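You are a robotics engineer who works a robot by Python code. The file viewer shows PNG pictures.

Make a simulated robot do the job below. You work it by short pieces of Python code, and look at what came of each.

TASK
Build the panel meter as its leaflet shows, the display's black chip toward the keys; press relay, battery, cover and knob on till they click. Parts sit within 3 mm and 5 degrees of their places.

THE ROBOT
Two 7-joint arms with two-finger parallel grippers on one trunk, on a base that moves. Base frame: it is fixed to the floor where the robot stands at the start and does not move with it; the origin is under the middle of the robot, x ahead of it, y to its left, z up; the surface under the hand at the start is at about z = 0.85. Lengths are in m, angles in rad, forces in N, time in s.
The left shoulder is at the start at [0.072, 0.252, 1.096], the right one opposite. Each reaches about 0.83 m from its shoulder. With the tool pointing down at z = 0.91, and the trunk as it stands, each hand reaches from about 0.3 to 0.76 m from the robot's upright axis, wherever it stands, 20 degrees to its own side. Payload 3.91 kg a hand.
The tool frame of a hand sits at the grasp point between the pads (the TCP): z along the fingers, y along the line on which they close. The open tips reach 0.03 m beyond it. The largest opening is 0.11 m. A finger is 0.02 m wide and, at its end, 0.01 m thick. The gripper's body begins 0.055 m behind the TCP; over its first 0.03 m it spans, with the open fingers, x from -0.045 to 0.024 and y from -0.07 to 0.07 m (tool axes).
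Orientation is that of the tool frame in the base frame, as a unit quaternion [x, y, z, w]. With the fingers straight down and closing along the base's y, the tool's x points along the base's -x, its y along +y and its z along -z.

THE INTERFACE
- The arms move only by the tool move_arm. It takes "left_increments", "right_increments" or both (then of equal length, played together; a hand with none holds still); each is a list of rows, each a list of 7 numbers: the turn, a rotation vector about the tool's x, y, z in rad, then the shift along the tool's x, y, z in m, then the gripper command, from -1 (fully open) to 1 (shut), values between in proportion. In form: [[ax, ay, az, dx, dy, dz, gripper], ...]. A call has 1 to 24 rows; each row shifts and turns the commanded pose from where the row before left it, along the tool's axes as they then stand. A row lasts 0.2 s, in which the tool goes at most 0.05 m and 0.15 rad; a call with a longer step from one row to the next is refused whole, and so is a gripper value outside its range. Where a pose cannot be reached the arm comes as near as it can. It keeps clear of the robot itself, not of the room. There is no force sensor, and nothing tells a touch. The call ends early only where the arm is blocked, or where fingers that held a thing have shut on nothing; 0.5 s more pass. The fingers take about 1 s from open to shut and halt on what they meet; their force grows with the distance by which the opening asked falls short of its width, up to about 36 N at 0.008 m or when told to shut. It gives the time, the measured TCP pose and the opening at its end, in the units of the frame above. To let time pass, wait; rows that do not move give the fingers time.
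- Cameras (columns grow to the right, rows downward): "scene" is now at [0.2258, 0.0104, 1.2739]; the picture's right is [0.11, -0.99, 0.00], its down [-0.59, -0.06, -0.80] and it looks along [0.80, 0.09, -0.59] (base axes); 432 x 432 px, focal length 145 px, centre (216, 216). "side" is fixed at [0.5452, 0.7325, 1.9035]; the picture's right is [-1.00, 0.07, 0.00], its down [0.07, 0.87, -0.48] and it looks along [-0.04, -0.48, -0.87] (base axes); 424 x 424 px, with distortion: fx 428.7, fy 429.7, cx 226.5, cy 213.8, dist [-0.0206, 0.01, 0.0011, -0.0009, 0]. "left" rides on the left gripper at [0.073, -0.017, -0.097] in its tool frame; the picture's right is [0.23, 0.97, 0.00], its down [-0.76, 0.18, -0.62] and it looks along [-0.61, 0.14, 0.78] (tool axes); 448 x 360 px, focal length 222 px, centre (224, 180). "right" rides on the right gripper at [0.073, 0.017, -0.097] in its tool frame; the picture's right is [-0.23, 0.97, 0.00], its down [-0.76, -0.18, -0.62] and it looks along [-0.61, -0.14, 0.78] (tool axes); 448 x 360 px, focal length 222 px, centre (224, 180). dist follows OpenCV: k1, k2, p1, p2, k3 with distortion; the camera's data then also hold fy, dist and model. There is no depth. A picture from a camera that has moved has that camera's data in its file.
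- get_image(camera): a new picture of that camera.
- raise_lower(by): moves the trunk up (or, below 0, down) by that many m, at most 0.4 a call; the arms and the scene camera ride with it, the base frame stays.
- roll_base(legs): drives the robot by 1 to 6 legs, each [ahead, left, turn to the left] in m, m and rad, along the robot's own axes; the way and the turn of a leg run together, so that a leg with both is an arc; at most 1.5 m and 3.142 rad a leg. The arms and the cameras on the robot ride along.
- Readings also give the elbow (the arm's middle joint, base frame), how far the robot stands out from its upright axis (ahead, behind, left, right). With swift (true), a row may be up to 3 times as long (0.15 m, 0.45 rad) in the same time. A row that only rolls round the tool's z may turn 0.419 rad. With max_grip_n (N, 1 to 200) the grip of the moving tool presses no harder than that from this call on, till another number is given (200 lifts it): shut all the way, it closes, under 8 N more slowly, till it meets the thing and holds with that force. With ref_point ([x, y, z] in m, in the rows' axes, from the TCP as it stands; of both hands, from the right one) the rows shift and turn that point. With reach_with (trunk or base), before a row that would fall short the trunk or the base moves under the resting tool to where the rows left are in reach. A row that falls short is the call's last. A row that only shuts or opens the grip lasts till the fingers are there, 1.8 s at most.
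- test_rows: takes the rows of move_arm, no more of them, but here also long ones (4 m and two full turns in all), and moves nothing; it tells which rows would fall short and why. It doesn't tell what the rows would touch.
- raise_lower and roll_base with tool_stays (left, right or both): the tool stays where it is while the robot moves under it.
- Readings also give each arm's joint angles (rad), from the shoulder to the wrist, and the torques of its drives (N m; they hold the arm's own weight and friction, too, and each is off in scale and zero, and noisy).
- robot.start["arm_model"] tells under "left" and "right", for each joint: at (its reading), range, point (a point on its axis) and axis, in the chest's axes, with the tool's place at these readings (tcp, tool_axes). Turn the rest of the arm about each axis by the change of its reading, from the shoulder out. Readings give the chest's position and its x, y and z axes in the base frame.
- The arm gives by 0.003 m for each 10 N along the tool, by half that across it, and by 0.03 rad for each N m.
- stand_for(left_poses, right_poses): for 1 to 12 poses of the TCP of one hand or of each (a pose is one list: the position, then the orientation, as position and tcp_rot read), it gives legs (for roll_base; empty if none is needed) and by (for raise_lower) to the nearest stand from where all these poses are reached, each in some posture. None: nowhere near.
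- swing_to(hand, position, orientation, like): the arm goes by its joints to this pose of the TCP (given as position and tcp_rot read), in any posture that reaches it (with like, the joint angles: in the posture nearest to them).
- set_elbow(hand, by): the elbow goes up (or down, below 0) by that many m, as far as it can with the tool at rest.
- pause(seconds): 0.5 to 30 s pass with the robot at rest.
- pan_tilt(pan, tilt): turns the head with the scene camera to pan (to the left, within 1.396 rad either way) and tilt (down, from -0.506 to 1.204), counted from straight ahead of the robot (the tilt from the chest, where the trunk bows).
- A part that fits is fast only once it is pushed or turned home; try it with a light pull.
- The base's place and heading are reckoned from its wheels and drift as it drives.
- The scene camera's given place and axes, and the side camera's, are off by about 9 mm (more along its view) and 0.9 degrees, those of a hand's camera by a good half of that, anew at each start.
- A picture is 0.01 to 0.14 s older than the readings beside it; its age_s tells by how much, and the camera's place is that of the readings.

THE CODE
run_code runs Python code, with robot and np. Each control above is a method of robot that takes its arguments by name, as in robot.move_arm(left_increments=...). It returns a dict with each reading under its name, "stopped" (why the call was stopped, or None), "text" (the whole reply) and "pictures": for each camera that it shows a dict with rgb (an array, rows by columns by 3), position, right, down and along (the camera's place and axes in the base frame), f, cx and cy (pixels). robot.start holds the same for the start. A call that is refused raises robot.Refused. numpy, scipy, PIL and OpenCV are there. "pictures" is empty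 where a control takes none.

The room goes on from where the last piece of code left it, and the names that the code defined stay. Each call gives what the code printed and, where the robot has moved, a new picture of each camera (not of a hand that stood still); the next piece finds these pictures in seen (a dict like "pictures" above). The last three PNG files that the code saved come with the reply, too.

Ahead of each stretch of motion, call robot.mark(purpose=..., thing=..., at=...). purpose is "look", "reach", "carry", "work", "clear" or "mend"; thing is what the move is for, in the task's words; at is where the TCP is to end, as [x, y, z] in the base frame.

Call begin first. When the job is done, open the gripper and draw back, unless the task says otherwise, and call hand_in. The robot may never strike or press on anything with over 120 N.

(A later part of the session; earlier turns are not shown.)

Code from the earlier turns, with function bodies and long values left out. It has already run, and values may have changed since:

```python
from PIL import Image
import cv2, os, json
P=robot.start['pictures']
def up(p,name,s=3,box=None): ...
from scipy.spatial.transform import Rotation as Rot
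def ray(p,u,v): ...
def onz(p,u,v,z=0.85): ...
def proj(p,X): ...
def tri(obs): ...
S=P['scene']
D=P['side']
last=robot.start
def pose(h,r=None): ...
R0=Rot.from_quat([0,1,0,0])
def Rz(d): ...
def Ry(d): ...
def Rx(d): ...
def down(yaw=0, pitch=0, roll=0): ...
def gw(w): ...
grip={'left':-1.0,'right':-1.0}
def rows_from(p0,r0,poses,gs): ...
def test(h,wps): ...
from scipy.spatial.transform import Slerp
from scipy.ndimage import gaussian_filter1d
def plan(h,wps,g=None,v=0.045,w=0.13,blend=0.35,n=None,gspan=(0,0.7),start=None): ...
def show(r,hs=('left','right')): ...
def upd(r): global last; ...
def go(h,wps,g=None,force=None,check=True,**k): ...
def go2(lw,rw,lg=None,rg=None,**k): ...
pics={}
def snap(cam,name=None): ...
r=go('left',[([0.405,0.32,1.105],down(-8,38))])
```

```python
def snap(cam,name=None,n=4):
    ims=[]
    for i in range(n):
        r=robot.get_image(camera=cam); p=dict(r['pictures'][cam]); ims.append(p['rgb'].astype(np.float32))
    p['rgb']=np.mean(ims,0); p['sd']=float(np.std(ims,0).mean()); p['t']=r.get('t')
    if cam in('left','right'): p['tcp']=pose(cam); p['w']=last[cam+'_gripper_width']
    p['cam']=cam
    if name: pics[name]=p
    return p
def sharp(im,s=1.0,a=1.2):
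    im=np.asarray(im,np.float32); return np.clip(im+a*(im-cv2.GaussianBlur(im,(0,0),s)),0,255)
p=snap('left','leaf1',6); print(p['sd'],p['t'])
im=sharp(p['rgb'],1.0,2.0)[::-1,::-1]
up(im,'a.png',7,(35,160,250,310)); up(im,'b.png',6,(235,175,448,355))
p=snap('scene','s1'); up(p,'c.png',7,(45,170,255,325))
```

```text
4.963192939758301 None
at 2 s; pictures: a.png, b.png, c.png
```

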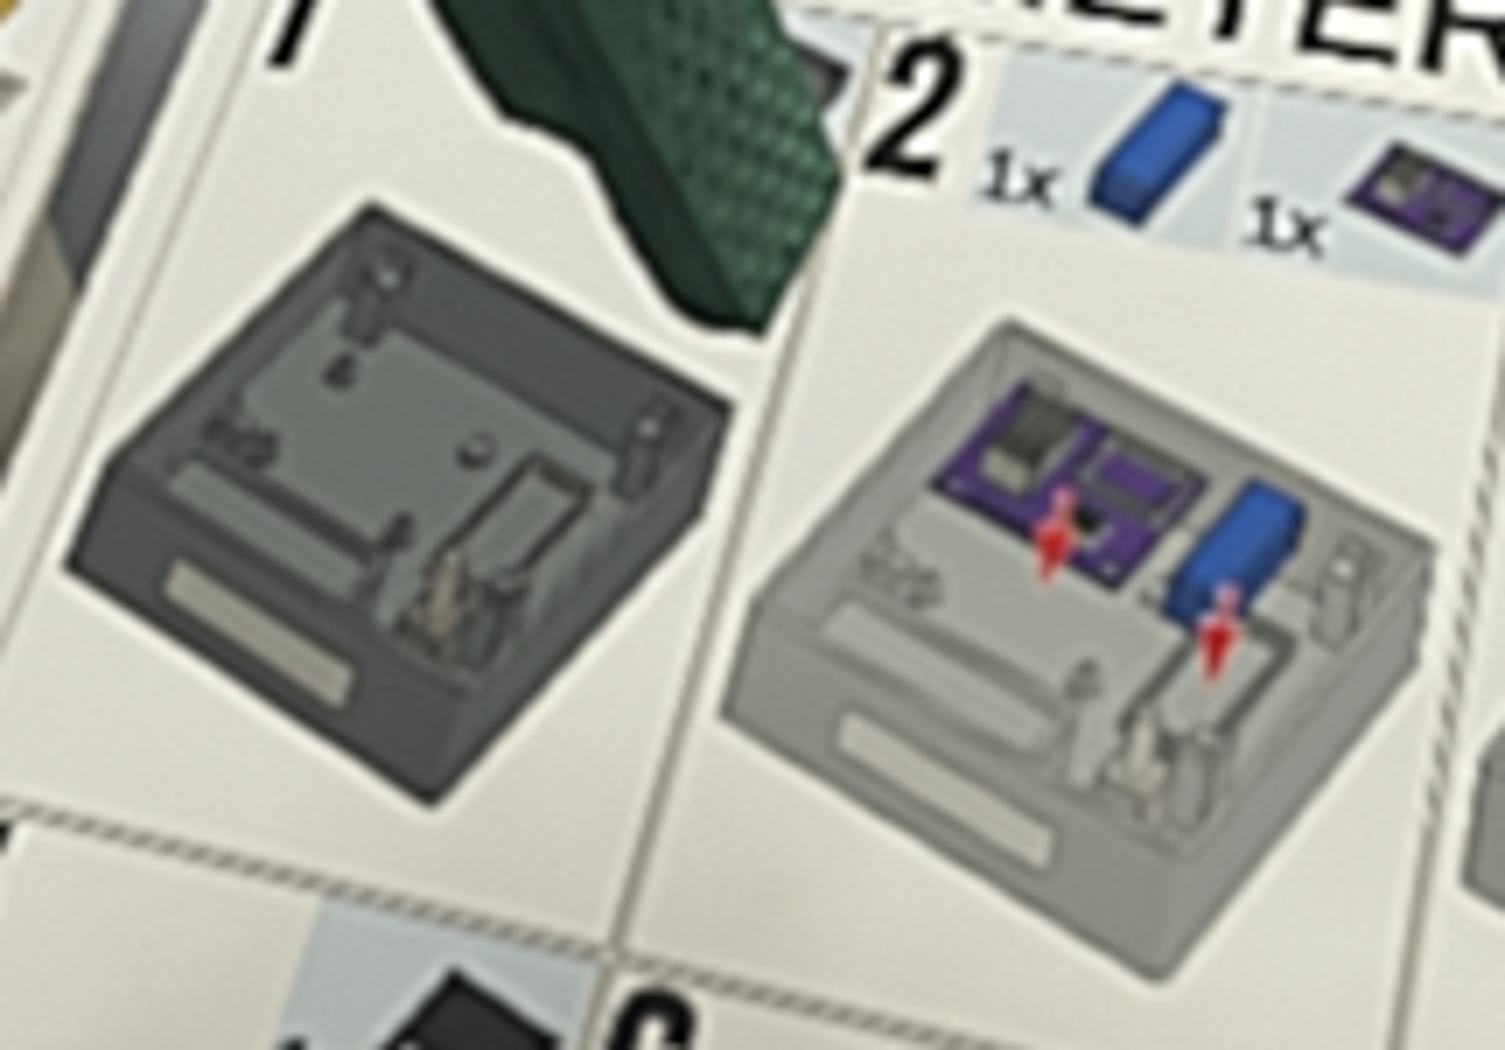

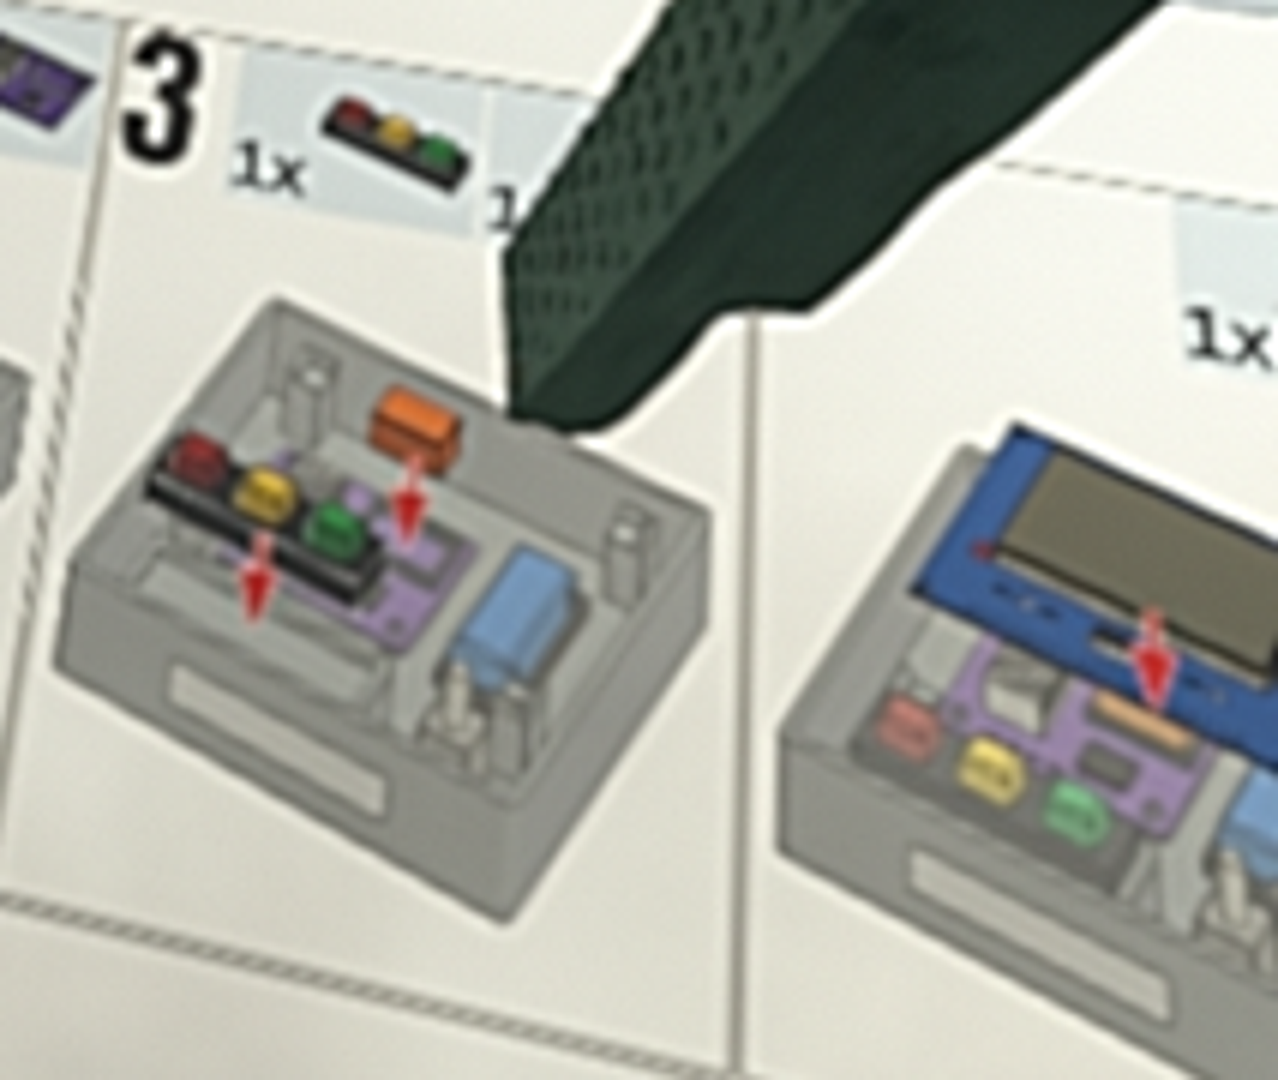

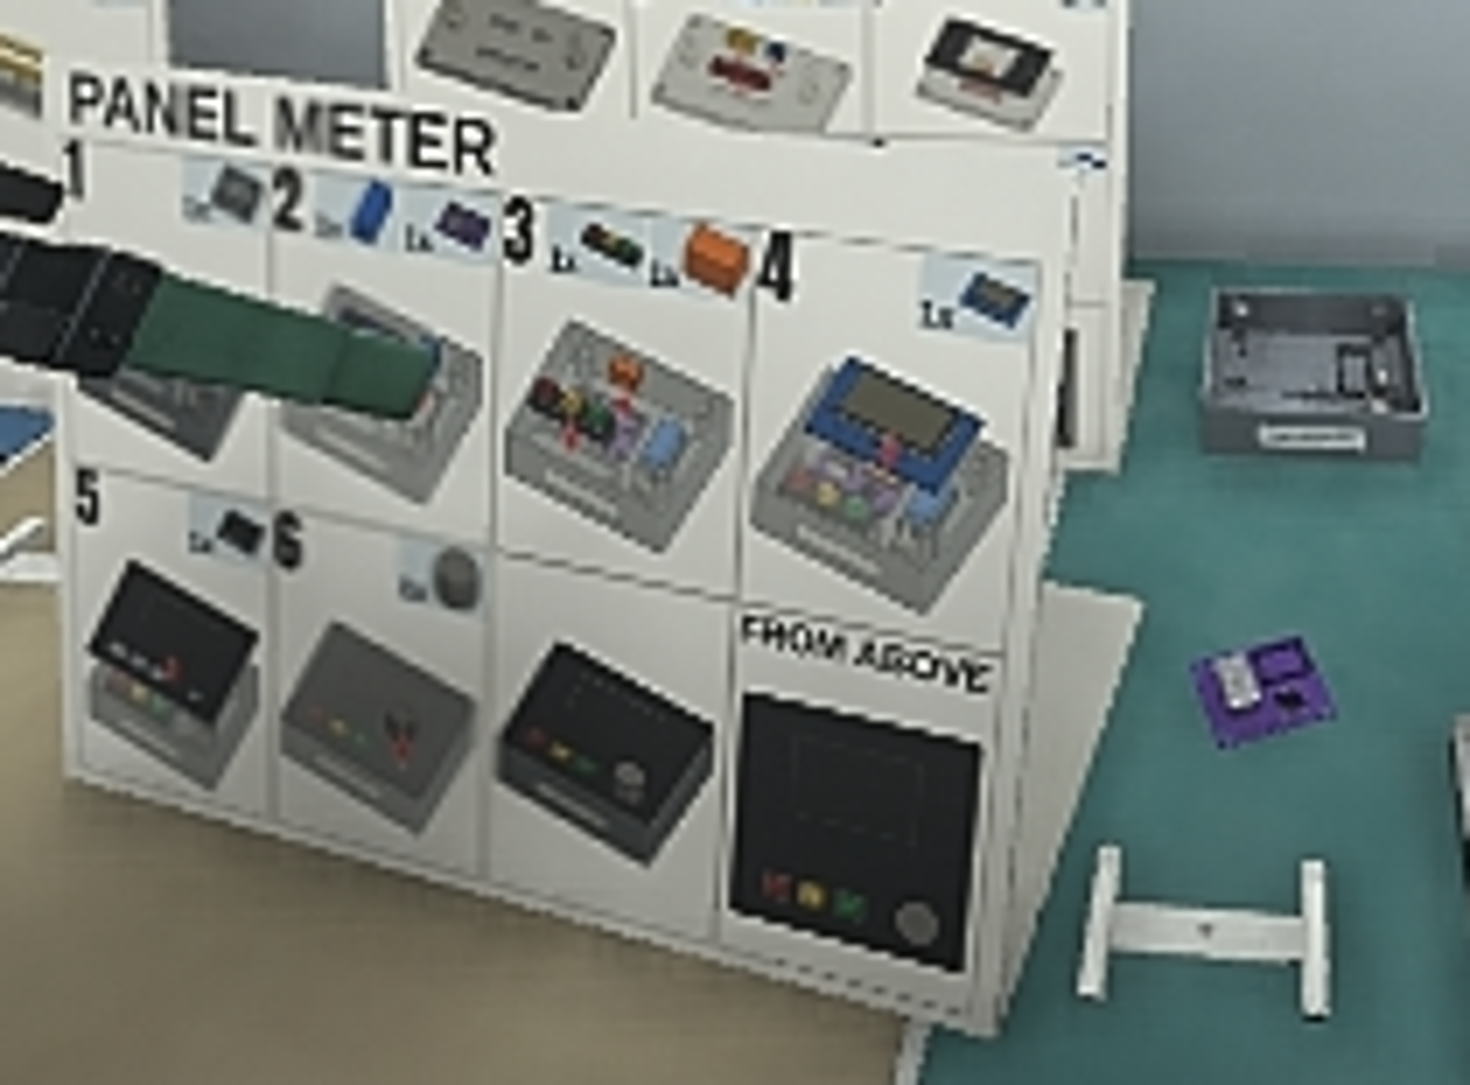

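```python
S=pics['s1']; D=snap('side','d1')
for u,v in [(507,1097),(1015,1145),(65,1045)]: print('foot',onz(S,u/3,v/3,0))
up(D,'a.png',5,(230,0,424,310))
def pl(p,r): return [*map(float,p),*map(float,r.as_quat())]
print(robot.stand_for(right_poses=[pl([0.70,-0.02,0.9],down(0)),pl([0.70,-0.02,1.0],down(0)),pl([0.5,0.01,0.88],down(20)),pl([0.36,-0.33,0.88],down(10)),pl([0.74,-0.22,0.88],down(-15)),pl([0.77,-0.44,0.88],down(15)),pl([0.346,-0.455,0.88],down(0))])['text'])
print(robot.stand_for(left_poses=[pl([0.70,-0.02,0.9],down(0)),pl([0.70,-0.02,1.0],down(0)),pl([0.345,0.585,0.88],down(0)),pl([0.66,0.545,0.88],down(0))])['text'])
AM=robot.start['arm_model']
def fk(h,q):
    m=AM[h]; R=np.eye(3); t=np.zeros(3); pts=[];axs=[]
    for i in range(7):
        a=R@np.array(m['axis'][i]); a/=np.linalg.norm(a); c=R@np.array(m['point'][i])+t
        pts.append(c);axs.append(a)
        th=q[i]-m['at'][i]; K=np.array([[0,-a[2],a[1]],[a[2],0,-a[0]],[-a[1],a[0],0]])
        Q=np.eye(3)+np.sin(th)*K+(1-np.cos(th))*K@K
        R=Q@R; t=Q@(t-c)+c
    return R@np.array(m['tcp'])+t, R@np.array(m['tool_axes']).T, np.array(pts),np.array(axs)
C=np.array(last['chest axes']).T; c0=np.array(last['chest position'])
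for h in ('left','right'):
    p,R,pts,_=fk(h,last[h+'_joint angles']); print(h,C@p+c0,last[h+'_position']); print(pts@C.T+c0)
```

```text
foot [0.3648 0.3169 0.    ]
foot [ 0.4059 -0.6852  0.    ]
foot [0.3393 1.3162 0.    ]
legs: [[0.075, -0.225, 0.0], [0.0, 0.0, 1.571]]
by: -0.2
legs: [[0.225, 0.0, 0.0]]
by: 0.0
left [0.4052 0.319  1.1061] [0.4055, 0.3181, 1.1045]
[[0.0719 0.1829 1.0965]
 [0.0719 0.2529 1.0965]
 [0.0875 0.3515 1.1001]
 [0.1472 0.5771 1.1269]
 [0.2065 0.5103 1.1778]
 [0.2884 0.3344 1.2551]
 [0.3223 0.33   1.2119]]
right [ 0.4116 -0.1316  1.1378] [0.4114, -0.1315, 1.1377]
[[ 0.0719 -0.1811  1.0965]
 [ 0.0719 -0.2511  1.0965]
 [ 0.1543 -0.3029  1.1188]
 [ 0.3572 -0.4002  1.1863]
 [ 0.3928 -0.3195  1.2391]
 [ 0.4116 -0.1314  1.3278]
 [ 0.4116 -0.1314  1.2728]]
at 2 s; pictures: scene, side, a.png
```

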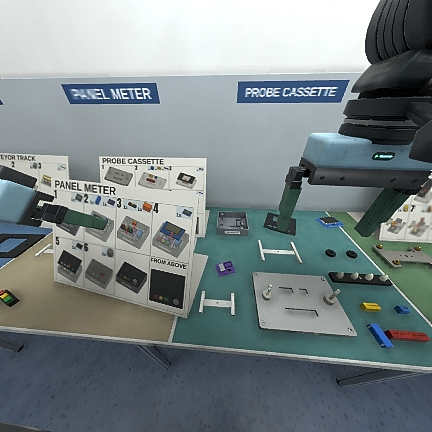

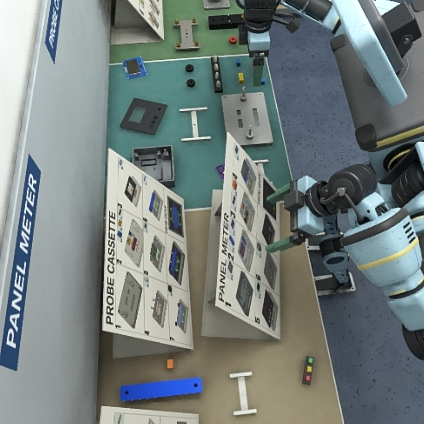

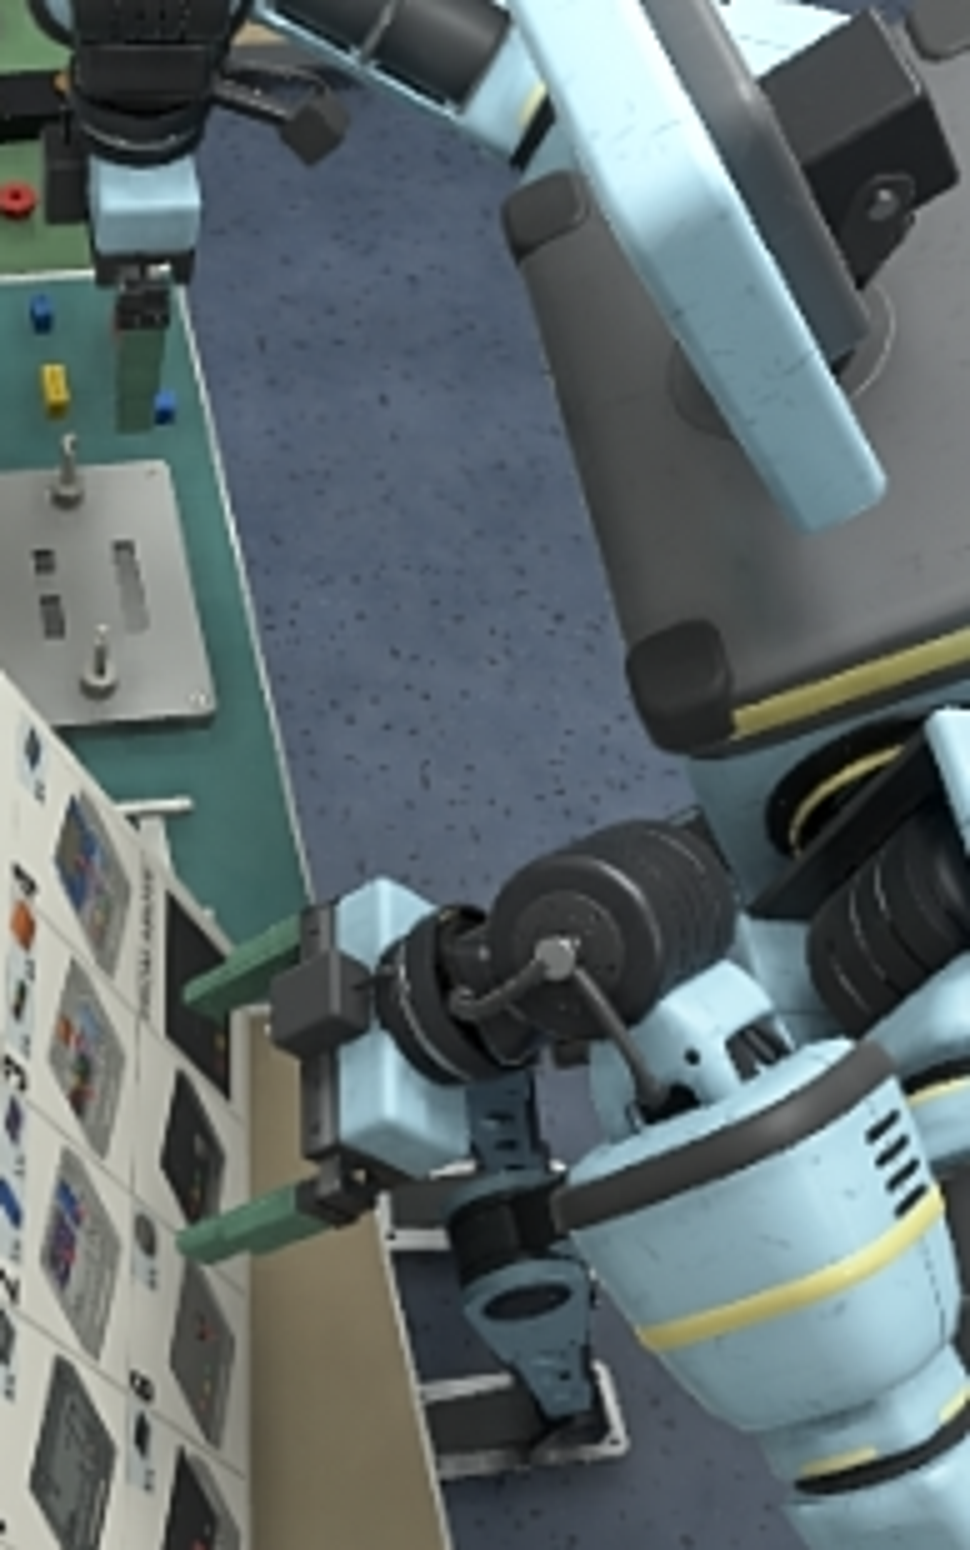

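```python
print(onz(D,354,288,0.02),onz(D,318,295,0.02),onz(D,308,248,0.02),onz(D,343,234,0.02))
robot.mark(purpose='look',thing='room in front of the base, battery and knob',at=list(map(float,pose('right')[0])))
r=upd(robot.pan_tilt(pan=-0.2,tilt=1.0)); show(r)
S=snap('scene','s2'); print({k:v for k,v in S.items() if k!='rgb'}); up(S,'a.png',3)
```

```text
[-0.0883  0.1223  0.02  ] [0.083  0.1426 0.02  ] [ 0.0897 -0.0925  0.02  ] [-0.0944 -0.1538  0.02  ]
t 3.2 stopped None base [-0.0017, -0.0016, -0.001] chest [0.0546, 0.001, 1.1065]
left [0.4055 0.3182 1.1046] ypr [ -8.34 -38.25   0.59] w 0.1098 elbow [0.1475, 0.576, 1.1242] 
   q [2.323, 1.408, -1.143, 2.428, 1.569, -1.553, 0.89] tq [7.64, -0.44, 6.73, -3.48, -0.6, 0.37, -0.14]
right [ 0.4114 -0.1312  1.1377] ypr [0. 0. 0.] w 0.1101 elbow [0.3572, -0.4014, 1.1873] 
   q [2.36, 0.545, -1.154, 1.873, -1.154, 2.011, -1.67] tq [12.38, 0.05, 3.89, -4.87, 0.12, -0.4, -0.07]
{'position': array([ 0.2039, -0.0152,  1.2419]), 'right': array([-0.1981, -0.9802,  0.    ]), 'down': array([-0.8245,  0.1667, -0.5408]), 'along': array([ 0.5301, -0.1072, -0.8411]), 'f': 144.8, 'cx': 216.0, 'cy': 216.0, 'age_s': 0.041, 'sd': 0.6309800744056702, 't': None, 'cam': 'scene'}
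at 3 s; pictures: scene, side, a.png
```

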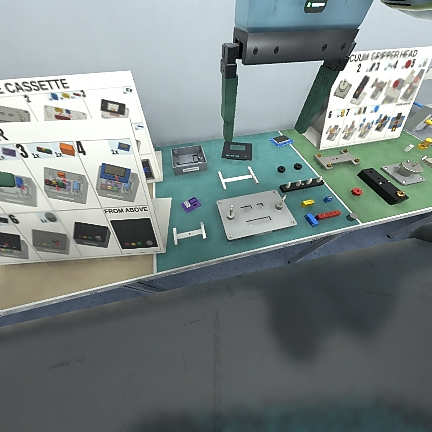

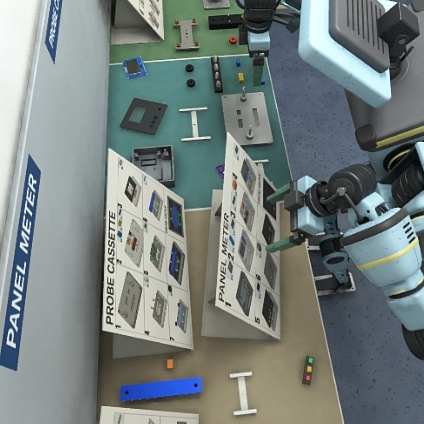

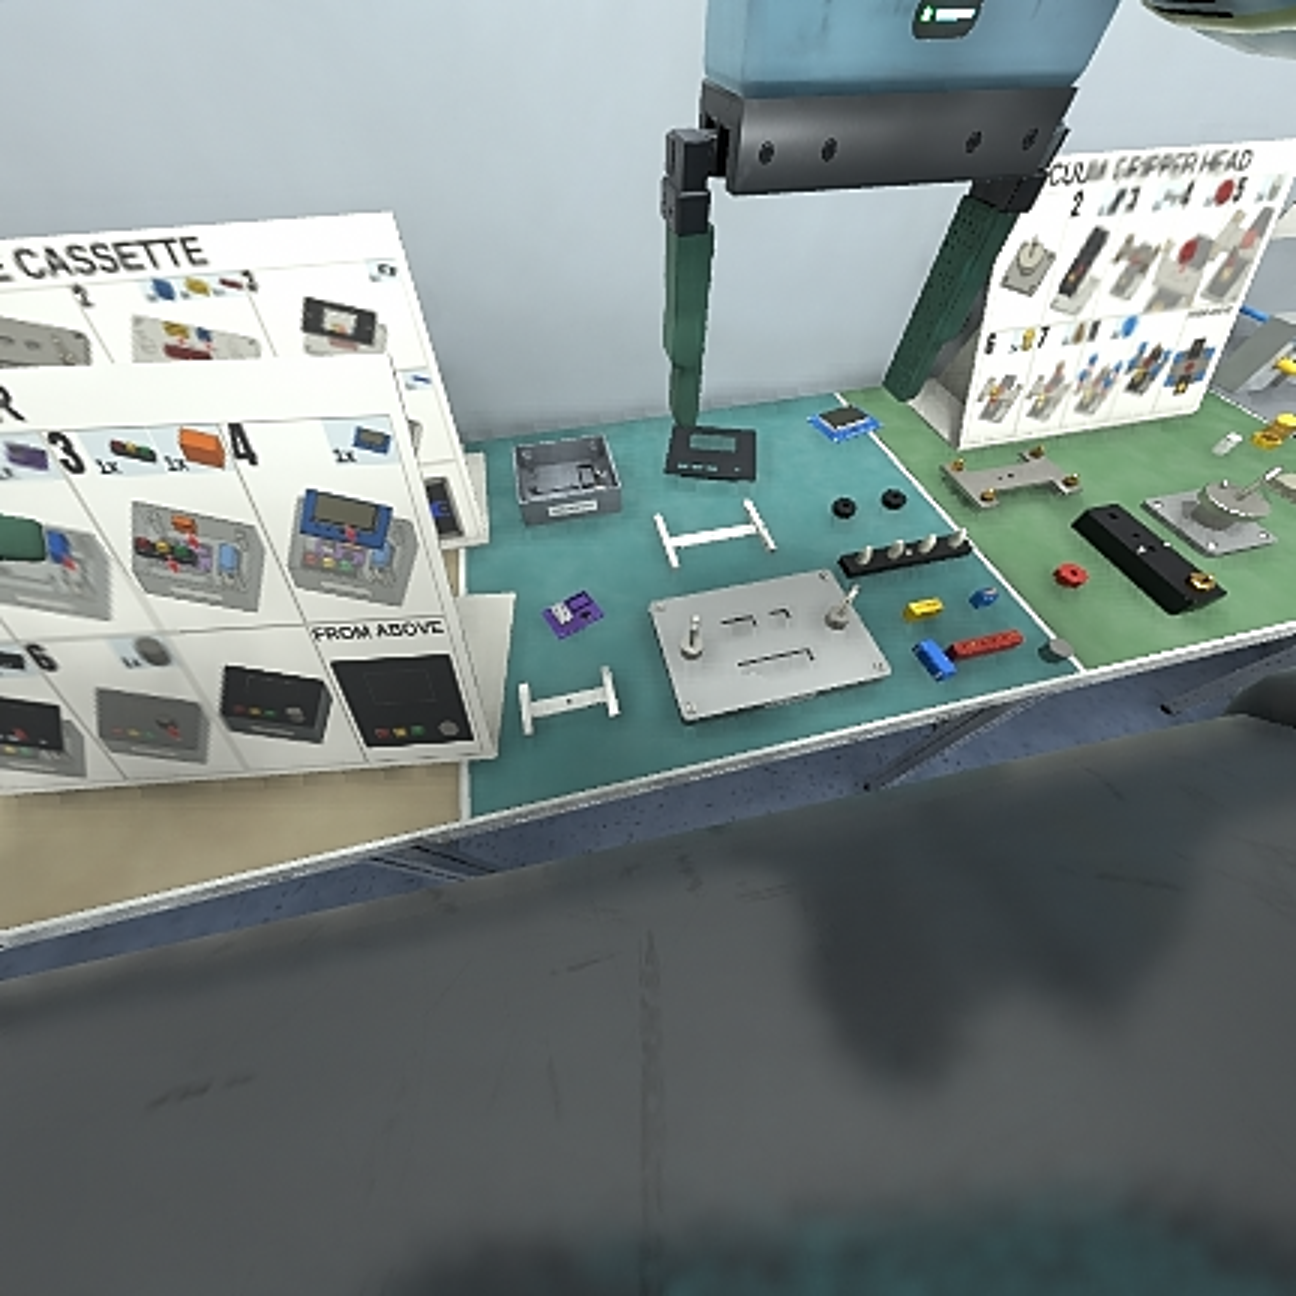

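```python
from scipy.optimize import least_squares
CH0=np.array([0.0563,0.0026,1.1065]); CA=np.array([[0.8656,0,-0.5008],[0,1,0],[0.5008,0,0.8656]]).T
def ik(h,p,r,base=(0,0,0),dz=0,q0=None,reg=0.002):
    B=Rz(np.degrees(base[2])).as_matrix(); C=B@CA; c=B@CH0+[base[0],base[1],dz]
    pt=C.T@(np.array(p)-c); Rt=C.T@r.as_matrix()
    rg=np.array(AM[h]['range']); q0=np.clip(np.array(q0 if q0 is not None else last[h+'_joint angles']),rg[:,0]+0.02,rg[:,1]-0.02)
    def f(q):
        a,R,_,_=fk(h,q); return np.r_[a-pt,0.2*Rot.from_matrix(Rt.T@R).as_rotvec(),reg*(q-q0)]
    s=least_squares(f,q0,bounds=(rg[:,0]+0.01,rg[:,1]-0.01),max_nfev=60)
    pts=fk(h,s.x)[2]@C.T+c
    return s.x,np.linalg.norm(s.fun[:6]),pts
T={'case':([0.72,0.0,0.9],down(0)),'caseup':([0.72,0.0,1.0],down(0)),'case90':([0.72,0.0,0.9],down(90)),'case-90':([0.72,0.0,0.9],down(-90)),'board':([0.5,0.01,0.885],down(20)),'batt':([0.36,-0.33,0.885],down(10)),'cover':([0.74,-0.22,0.885],down(-15)),'disp':([0.77,-0.44,0.885],down(15)),'knob':([0.346,-0.455,0.885],down(0))}
for base in [(0.1,0,0),(0.15,0,0),(0.15,0.1,0),(0.12,0.05,0)]:
    print(base)
    for k,(p,r) in T.items():
        q,e,pts=ik('right',p,r,base); print('  ',k,round(e,4),q.round(2),pts[3].round(2))
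D=pics['d1']
for n,u,v in [('L2 bl',580,1048),('L2 base back left',340,1075),('L2 br',552,598),('L1 bl',840,1018),('L1 base back left',605,1008)]: print(n,onz(D,u/3,v/3,0.855))
for n,u,v in [('L2 tl',308,990),('L2 tr',328,445),('L1 tl',646,915),('L1 tr',683,398)]: print(n,onz(D,u/3,v/3,1.11))
up(D,'a.png',9,(90,310,220,410)); up(D,'b.png',12,(110,45,185,195)); up(pics['s2'],'c.png',10,(160,125,300,220))
```

```text
(0.1, 0, 0)
   case 0.0001 [ 2.07  0.01 -1.54  0.92 -1.61  1.58 -2.24] [ 0.51 -0.22  1.09]
   caseup 0.0001 [ 2.22 -0.02 -1.48  0.85 -1.53  1.72 -2.26] [ 0.5  -0.21  1.14]
   case90 0.1014 [ 2.45  0.09 -2.15  1.54 -1.57  0.97 -2.99] [ 0.49 -0.26  1.2 ]
   case-90 0.0 [ 2.06  0.01 -1.53  0.92 -1.62  1.58 -0.67] [ 0.51 -0.22  1.09]
   board 0.0 [ 1.98  0.24 -1.53  1.92 -1.67  1.63 -1.82] [ 0.5  -0.3   1.06]
   batt 0.0397 [ 1.99  1.56 -1.57  2.5  -1.53  1.54 -2.38] [ 0.21 -0.58  1.09]
   cover 0.0 [ 2.02  0.51 -1.5   1.17 -1.64  1.58 -2.22] [ 0.48 -0.38  1.08]
   disp 0.0427 [ 2.15  0.78 -1.76  1.05 -1.57  1.39 -2.99] [ 0.43 -0.46  1.1 ]
   knob 0.0001 [ 2.09  2.01 -1.65  2.47 -1.64  1.51 -2.69] [ 0.06 -0.56  1.1 ]
(0.15, 0, 0)
   case 0.0 [ 2.05  0.13 -1.52  1.24 -1.62  1.6  -2.03] [ 0.56 -0.26  1.08]
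   caseup 0.0 [ 2.2   0.11 -1.44  1.19 -1.52  1.74 -2.04] [ 0.56 -0.26  1.14]
   case90 0.0813 [ 2.4   0.15 -2.02  1.64 -1.57  1.12 -2.99] [ 0.55 -0.27  1.18]
   case-90 0.0 [ 2.04  0.13 -1.5   1.24 -1.65  1.61 -0.46] [ 0.56 -0.26  1.08]
   board 0.0 [ 1.97  0.22 -1.53  2.07 -1.67  1.64 -1.65] [ 0.55 -0.29  1.06]
   batt 0.0719 [ 2.02  1.69 -1.64  2.5  -1.44  1.53 -2.51] [ 0.22 -0.58  1.1 ]
   cover 0.0 [ 1.99  0.64 -1.48  1.46 -1.66  1.59 -2.06] [ 0.51 -0.42  1.07]
   disp 0.0239 [ 2.13  0.9  -1.71  1.23 -1.57  1.45 -2.99] [ 0.45 -0.49  1.1 ]
   knob 0.0135 [ 2.14  2.19 -1.69  2.5  -1.61  1.55 -2.83] [ 0.05 -0.54  1.09]
(0.15, 0.1, 0)
   case 0.0 [ 2.03  0.4  -1.49  1.45 -1.64  1.62 -2.09] [ 0.54 -0.25  1.08]
   caseup 0.0 [ 2.17  0.38 -1.41  1.41 -1.53  1.77 -2.1 ] [ 0.54 -0.24  1.13]
   case90 0.0872 [ 2.65  0.25 -2.37  1.86 -1.57  0.8  -2.99] [ 0.51 -0.21  1.25]
   case-90 0.0 [ 2.01  0.4  -1.46  1.45 -1.66  1.64 -0.52] [ 0.54 -0.25  1.07]
   board 0.0 [ 1.93  0.55 -1.48  2.29 -1.68  1.66 -1.76] [ 0.52 -0.3   1.05]
   batt 0.0229 [ 2.12  2.08 -1.69  2.5  -1.58  1.54 -2.89] [ 0.09 -0.45  1.09]
   cover 0.0 [ 1.99  0.82 -1.46  1.44 -1.65  1.59 -2.27] [ 0.47 -0.37  1.07]
   disp 0.0615 [ 2.27  0.99 -1.95  1.21 -1.57  1.31 -2.99] [ 0.43 -0.41  1.12]
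   knob 0.0173 [ 1.64  2.23 -1.44  2.3  -1.57  1.23 -2.99] [ 0.06 -0.43  1.18]
(0.12, 0.05, 0)
   case 0.0 [ 2.05  0.21 -1.52  1.2  -1.62  1.6  -2.16] [ 0.53 -0.24  1.08]
   caseup 0.0 [ 2.2   0.19 -1.44  1.15 -1.54  1.75 -2.17] [ 0.52 -0.23  1.14]
   case90 0.095 [ 2.53  0.18 -2.24  1.69 -1.57  0.91 -2.99] [ 0.5  -0.24  1.22]
   case-90 0.0 [ 2.04  0.21 -1.49  1.2  -1.65  1.61 -0.59] [ 0.53 -0.24  1.08]
   board 0.0 [ 1.96  0.39 -1.5   2.1  -1.67  1.65 -1.79] [ 0.51 -0.3   1.05]
   batt 0.0336 [ 2.05  1.82 -1.64  2.5  -1.54  1.52 -2.64] [ 0.14 -0.53  1.1 ]
   cover 0.0 [ 2.01  0.65 -1.48  1.29 -1.65  1.58 -2.24] [ 0.48 -0.38  1.07]
   disp 0.0525 [ 2.19  0.88 -1.84  1.12 -1.57  1.35 -2.99] [ 0.43 -0.44  1.11]
   knob 0.0001 [ 2.12  2.14 -1.67  2.37 -1.63  1.53 -2.91] [ 0.04 -0.5   1.09]
L2 bl [0.608  0.5141 0.855 ]
L2 base back left [0.7972 0.5208 0.855 ]
L2 br [0.6191 0.0967 0.855 ]
L1 bl [0.3989 0.5064 0.855 ]
L1 base back left [0.5868 0.4842 0.855 ]
L2 tl [0.7581 0.5202 1.11  ]
L2 tr [0.77   0.1008 1.11  ]
L1 tl [0.5481 0.4886 1.11  ]
L1 tr [0.4932 0.0754 1.11  ]
at 3 s; pictures: a.png, b.png, c.png
```

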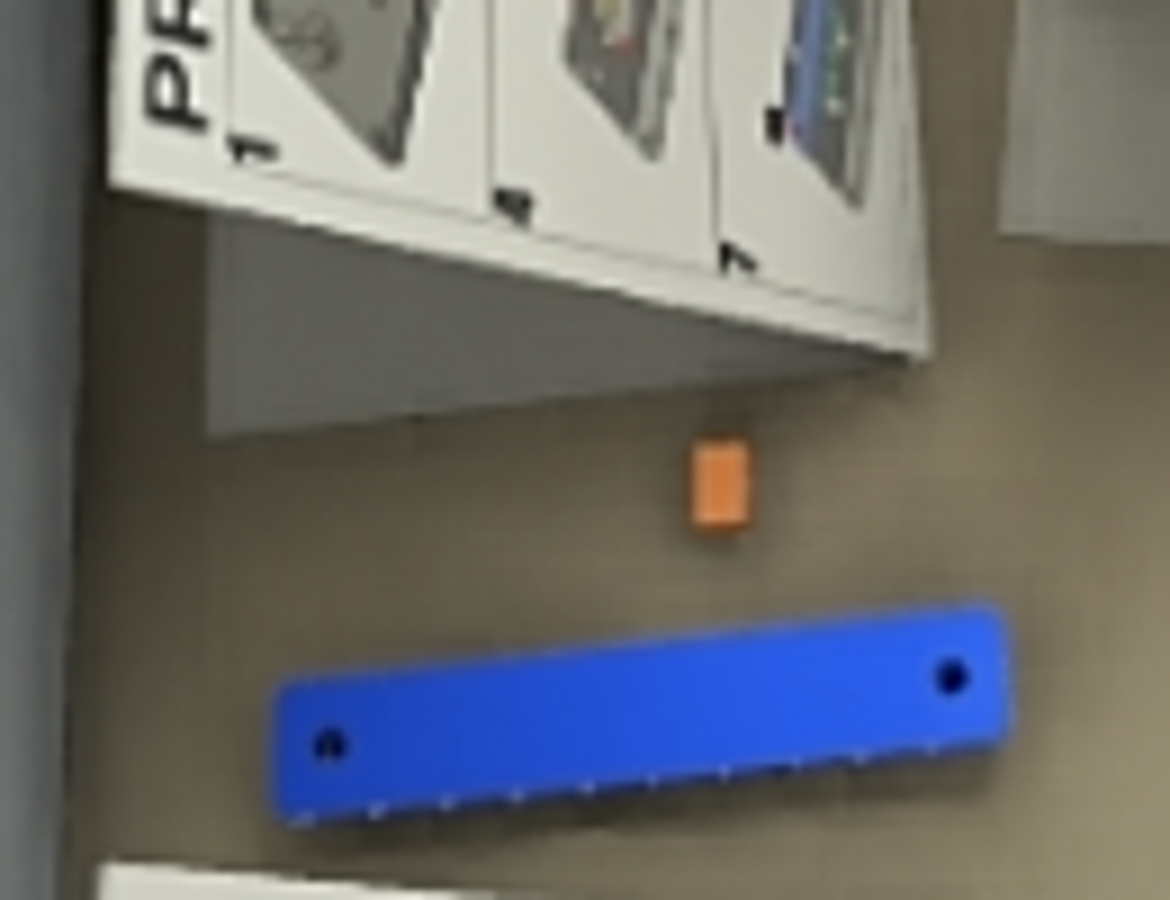

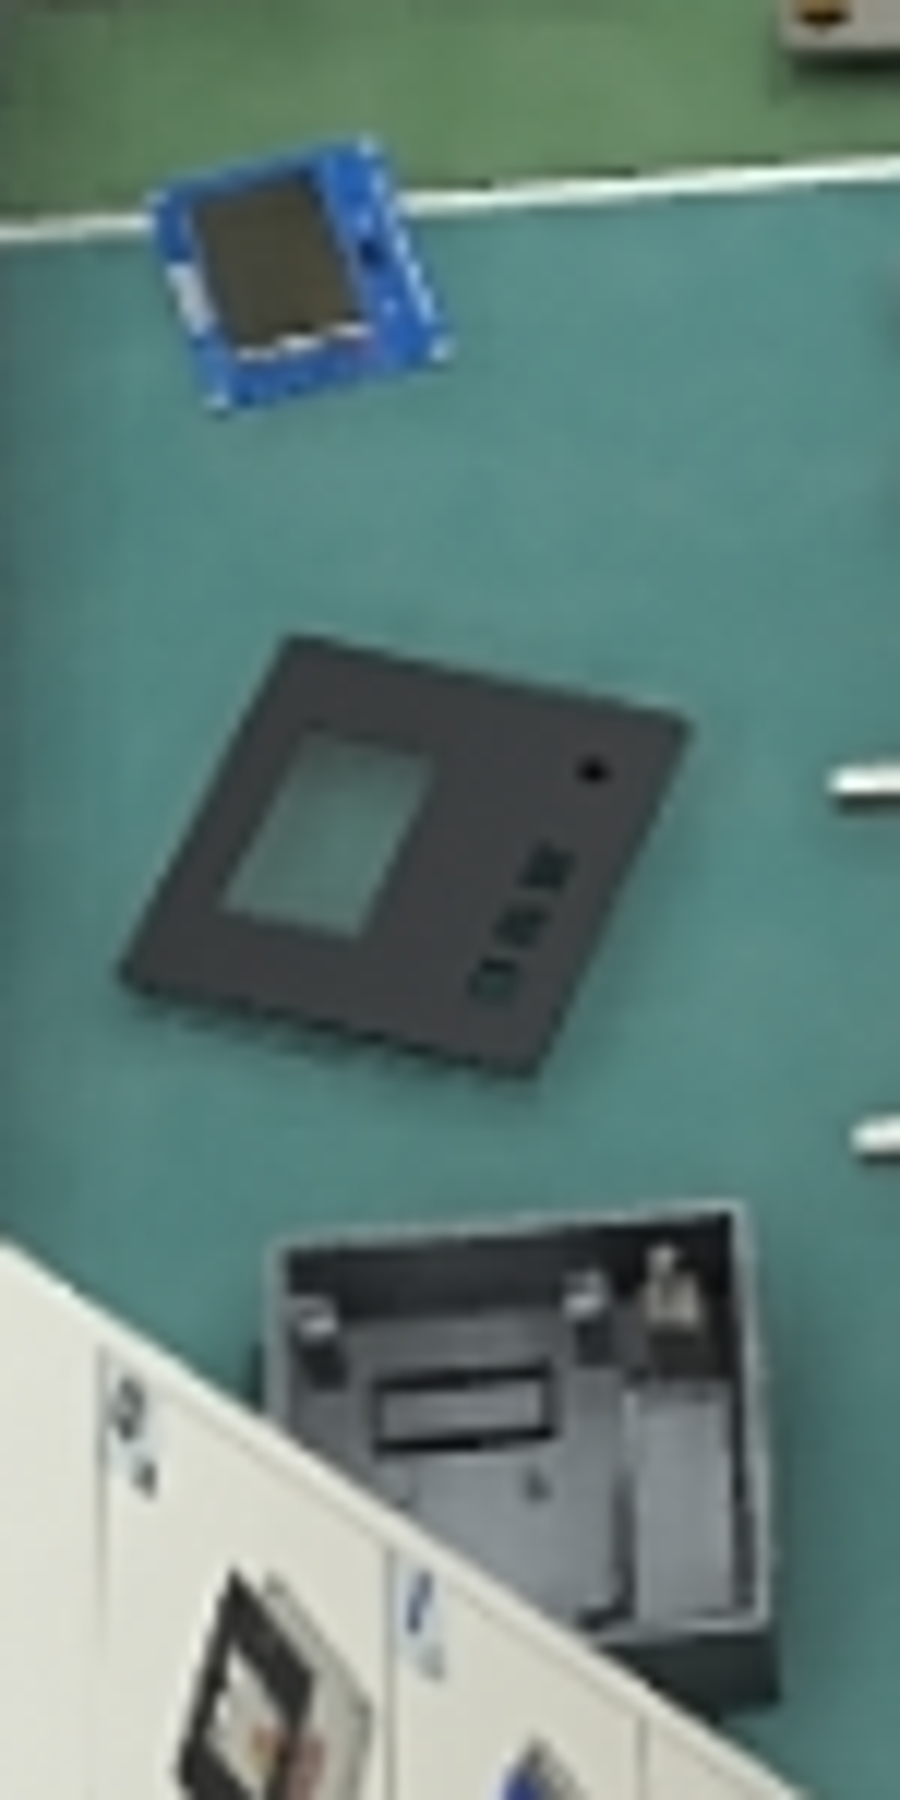

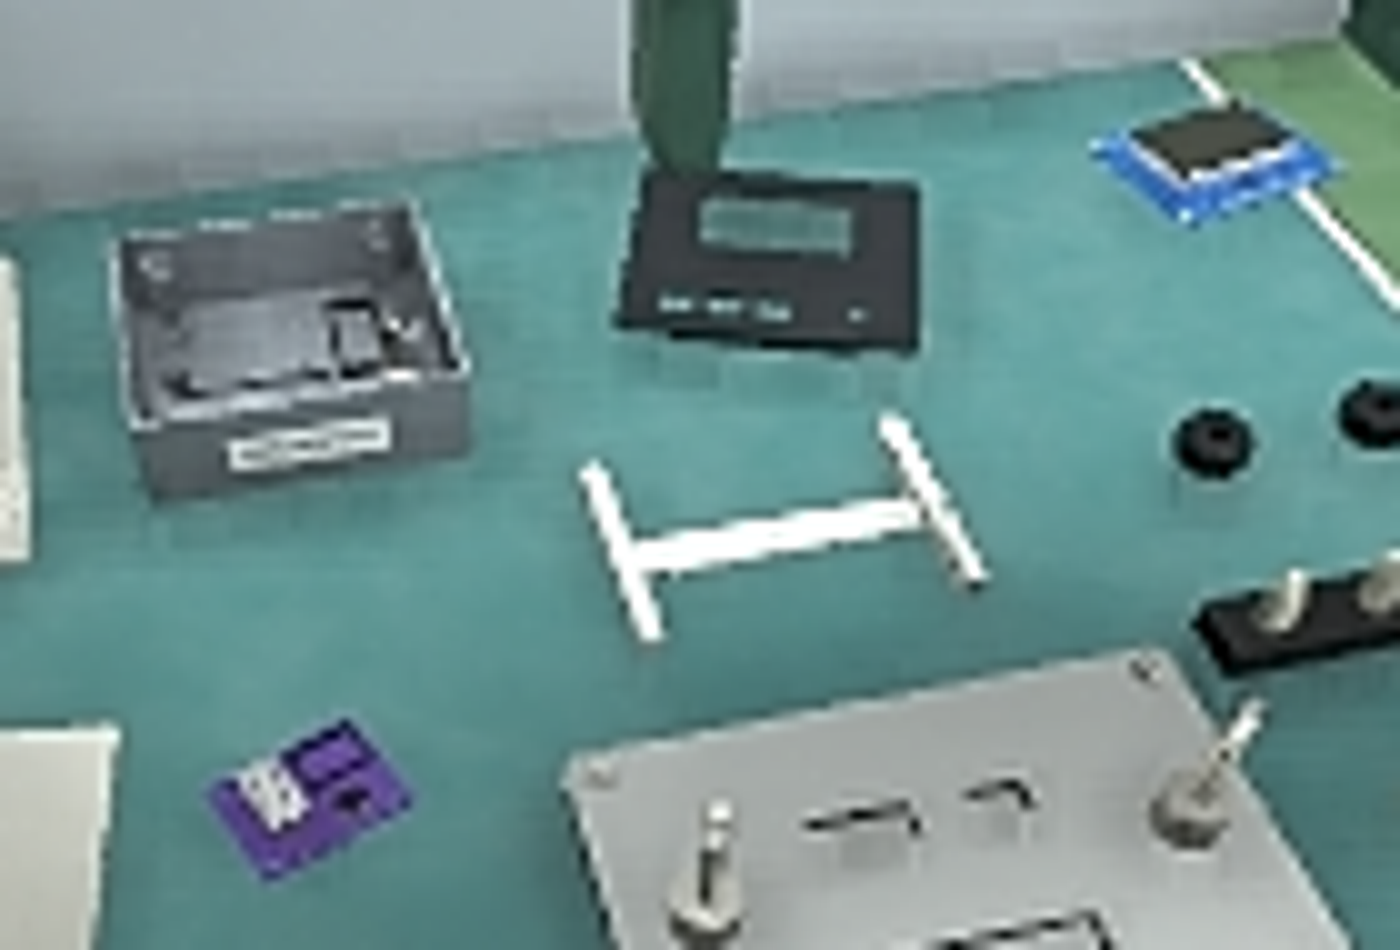

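```python
from PIL import ImageDraw
def ortho(p,c,half,z,name=None,res=900,yaw=0,grid=0.01,sh=0,gain=1.0):
    # picture: up = +x (turned by yaw), right = -y
    t=(np.arange(res)+0.5)/res*2*half-half
    A,B=np.meshgrid(-t,-t)  # A: local y, B: local x
    L=np.stack([B.ravel(),A.ravel(),0*A.ravel()],1); X=Rz(yaw).apply(L)+[c[0],c[1],z]
    uv=(proj(p,X)-0.5).reshape(res,res,2).astype(np.float32)
    src=np.asarray(p['rgb'],np.float32)
    if sh: src=sharp(src,1.0,sh)
    im=cv2.remap(src,uv[...,0],uv[...,1],cv2.INTER_CUBIC)
    im=np.clip(im*gain,0,255).astype(np.uint8)
    I=Image.fromarray(im); d=ImageDraw.Draw(I)
    if grid:
        n=int(half/grid)
        for i in range(-n,n+1):
            u=(half-i*grid)/(2*half)*res
            for j in range(-n,n+1):
                v=(half-j*grid)/(2*half)*res
                d.line([u-2,v,u+2,v],fill=(255,255,0)); d.line([u,v-2,u,v+2],fill=(255,255,0))
            d.text((u-8,2),'%d'%round(i*grid*1000),fill=(255,255,0)); d.text((2,u-5),'%d'%round(i*grid*1000),fill=(255,255,0))
    if name: I.save(name)
    return I
def cat(ims,name):
    W=sum(i.width for i in ims);H=max(i.height for i in ims);o=Image.new('RGB',(W,H));x=0
    for i in ims:o.paste(i,(x,0));x+=i.width
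    o.save(name)
cat([ortho(pics[k],(0.36,-0.34),0.07,0.868,res=600) for k in('0right','s1','s2')],'a.png')
print(tri([(pics['0right'],996/3,65/3),(pics['0left'],386/3,266/3)]))
print(tri([(pics['0right'],753/3,38/3),(pics['0left'],122/3,139/3)]))
print(tri([(pics['0right'],676/3,477/3),(pics['0left'],86/3,490/3)]))
```

```text
(array([0.3922, 0.0263, 0.8542]), [0.0016, 0.0016])
(array([ 0.3559, -0.0834,  0.8697]), [0.0014, 0.0014])
(array([ 0.5794, -0.1683,  0.8587]), [0.0001, 0.0001])
at 3 s; pictures: a.png
```

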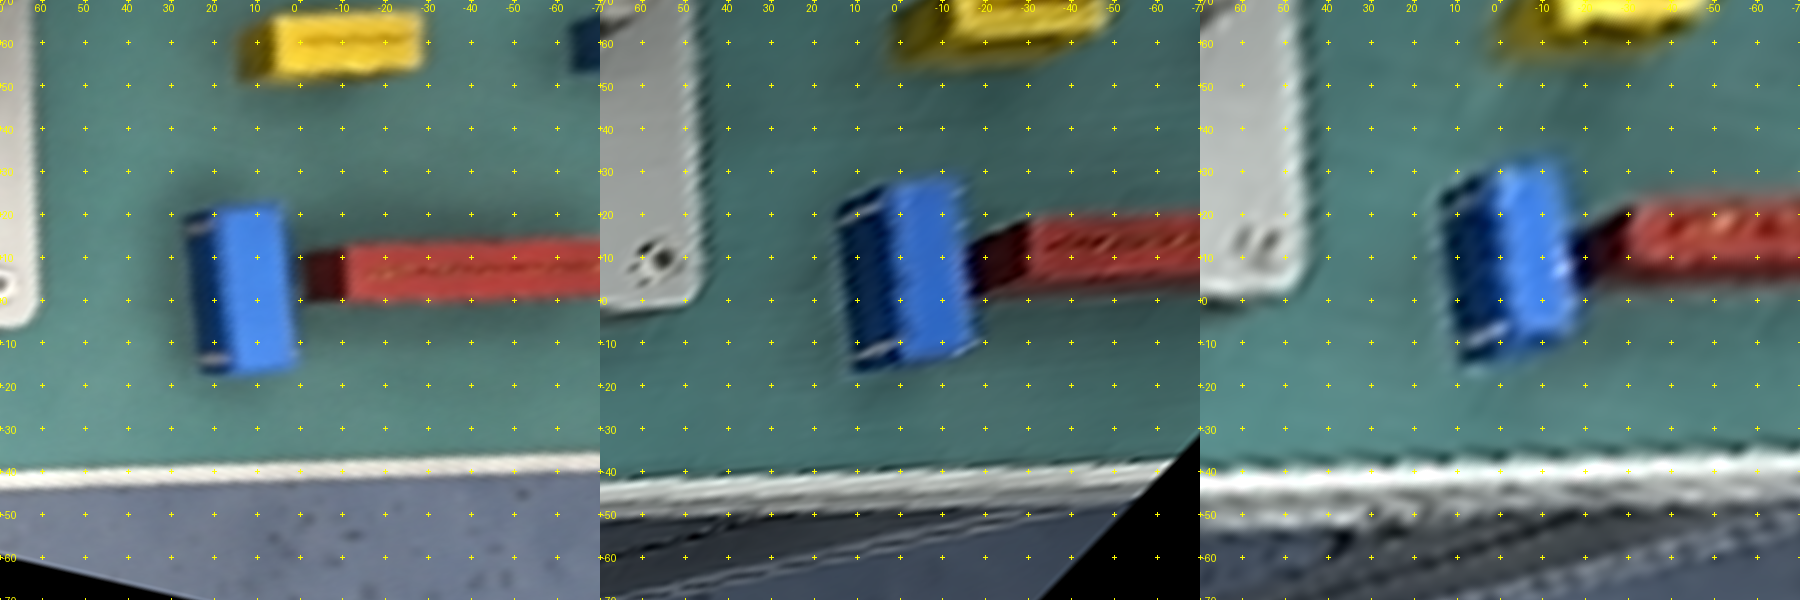

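```python
snap('right','r0')
robot.mark(purpose='reach',thing='battery',at=[0.363,-0.33,0.888])
r=go2([([0.33,0.45,1.11],down(30,15)),([0.225,0.585,1.04],down(75))],[([0.385,-0.25,1.08],down(3)),([0.368,-0.32,1.01],down(5))],rg=gw(0.06))
p=snap('right','r1'); up(p,'a.png',3); p=snap('left','l1'); up(p,'b.png',2)
```

```text
t 7.5 stopped None base [-0.0017, -0.0016, -0.001] chest [0.0546, 0.0009, 1.1066]
left [0.2237 0.5848 1.0389] ypr [74.73  0.41  0.03] w 0.1098 elbow [-0.0765, 0.5322, 1.2046] 
   q [1.569, 2.225, -0.925, 2.023, 1.948, -1.623, 1.215] tq [-0.69, 10.27, 8.32, -2.51, -0.26, 0.03, -0.11]
right [ 0.3669 -0.3217  1.0087] ypr [ 5.04 -0.01  0.23] w 0.0601 elbow [0.1886, -0.5605, 1.1244] 
   q [2.313, 1.288, -1.44, 2.285, -1.295, 1.782, -2.197] tq [7.55, -1.72, 3.35, -4.48, 0.16, -0.26, 0.0]
at 7 s; pictures: scene, right, left, side, a.png, b.png
```

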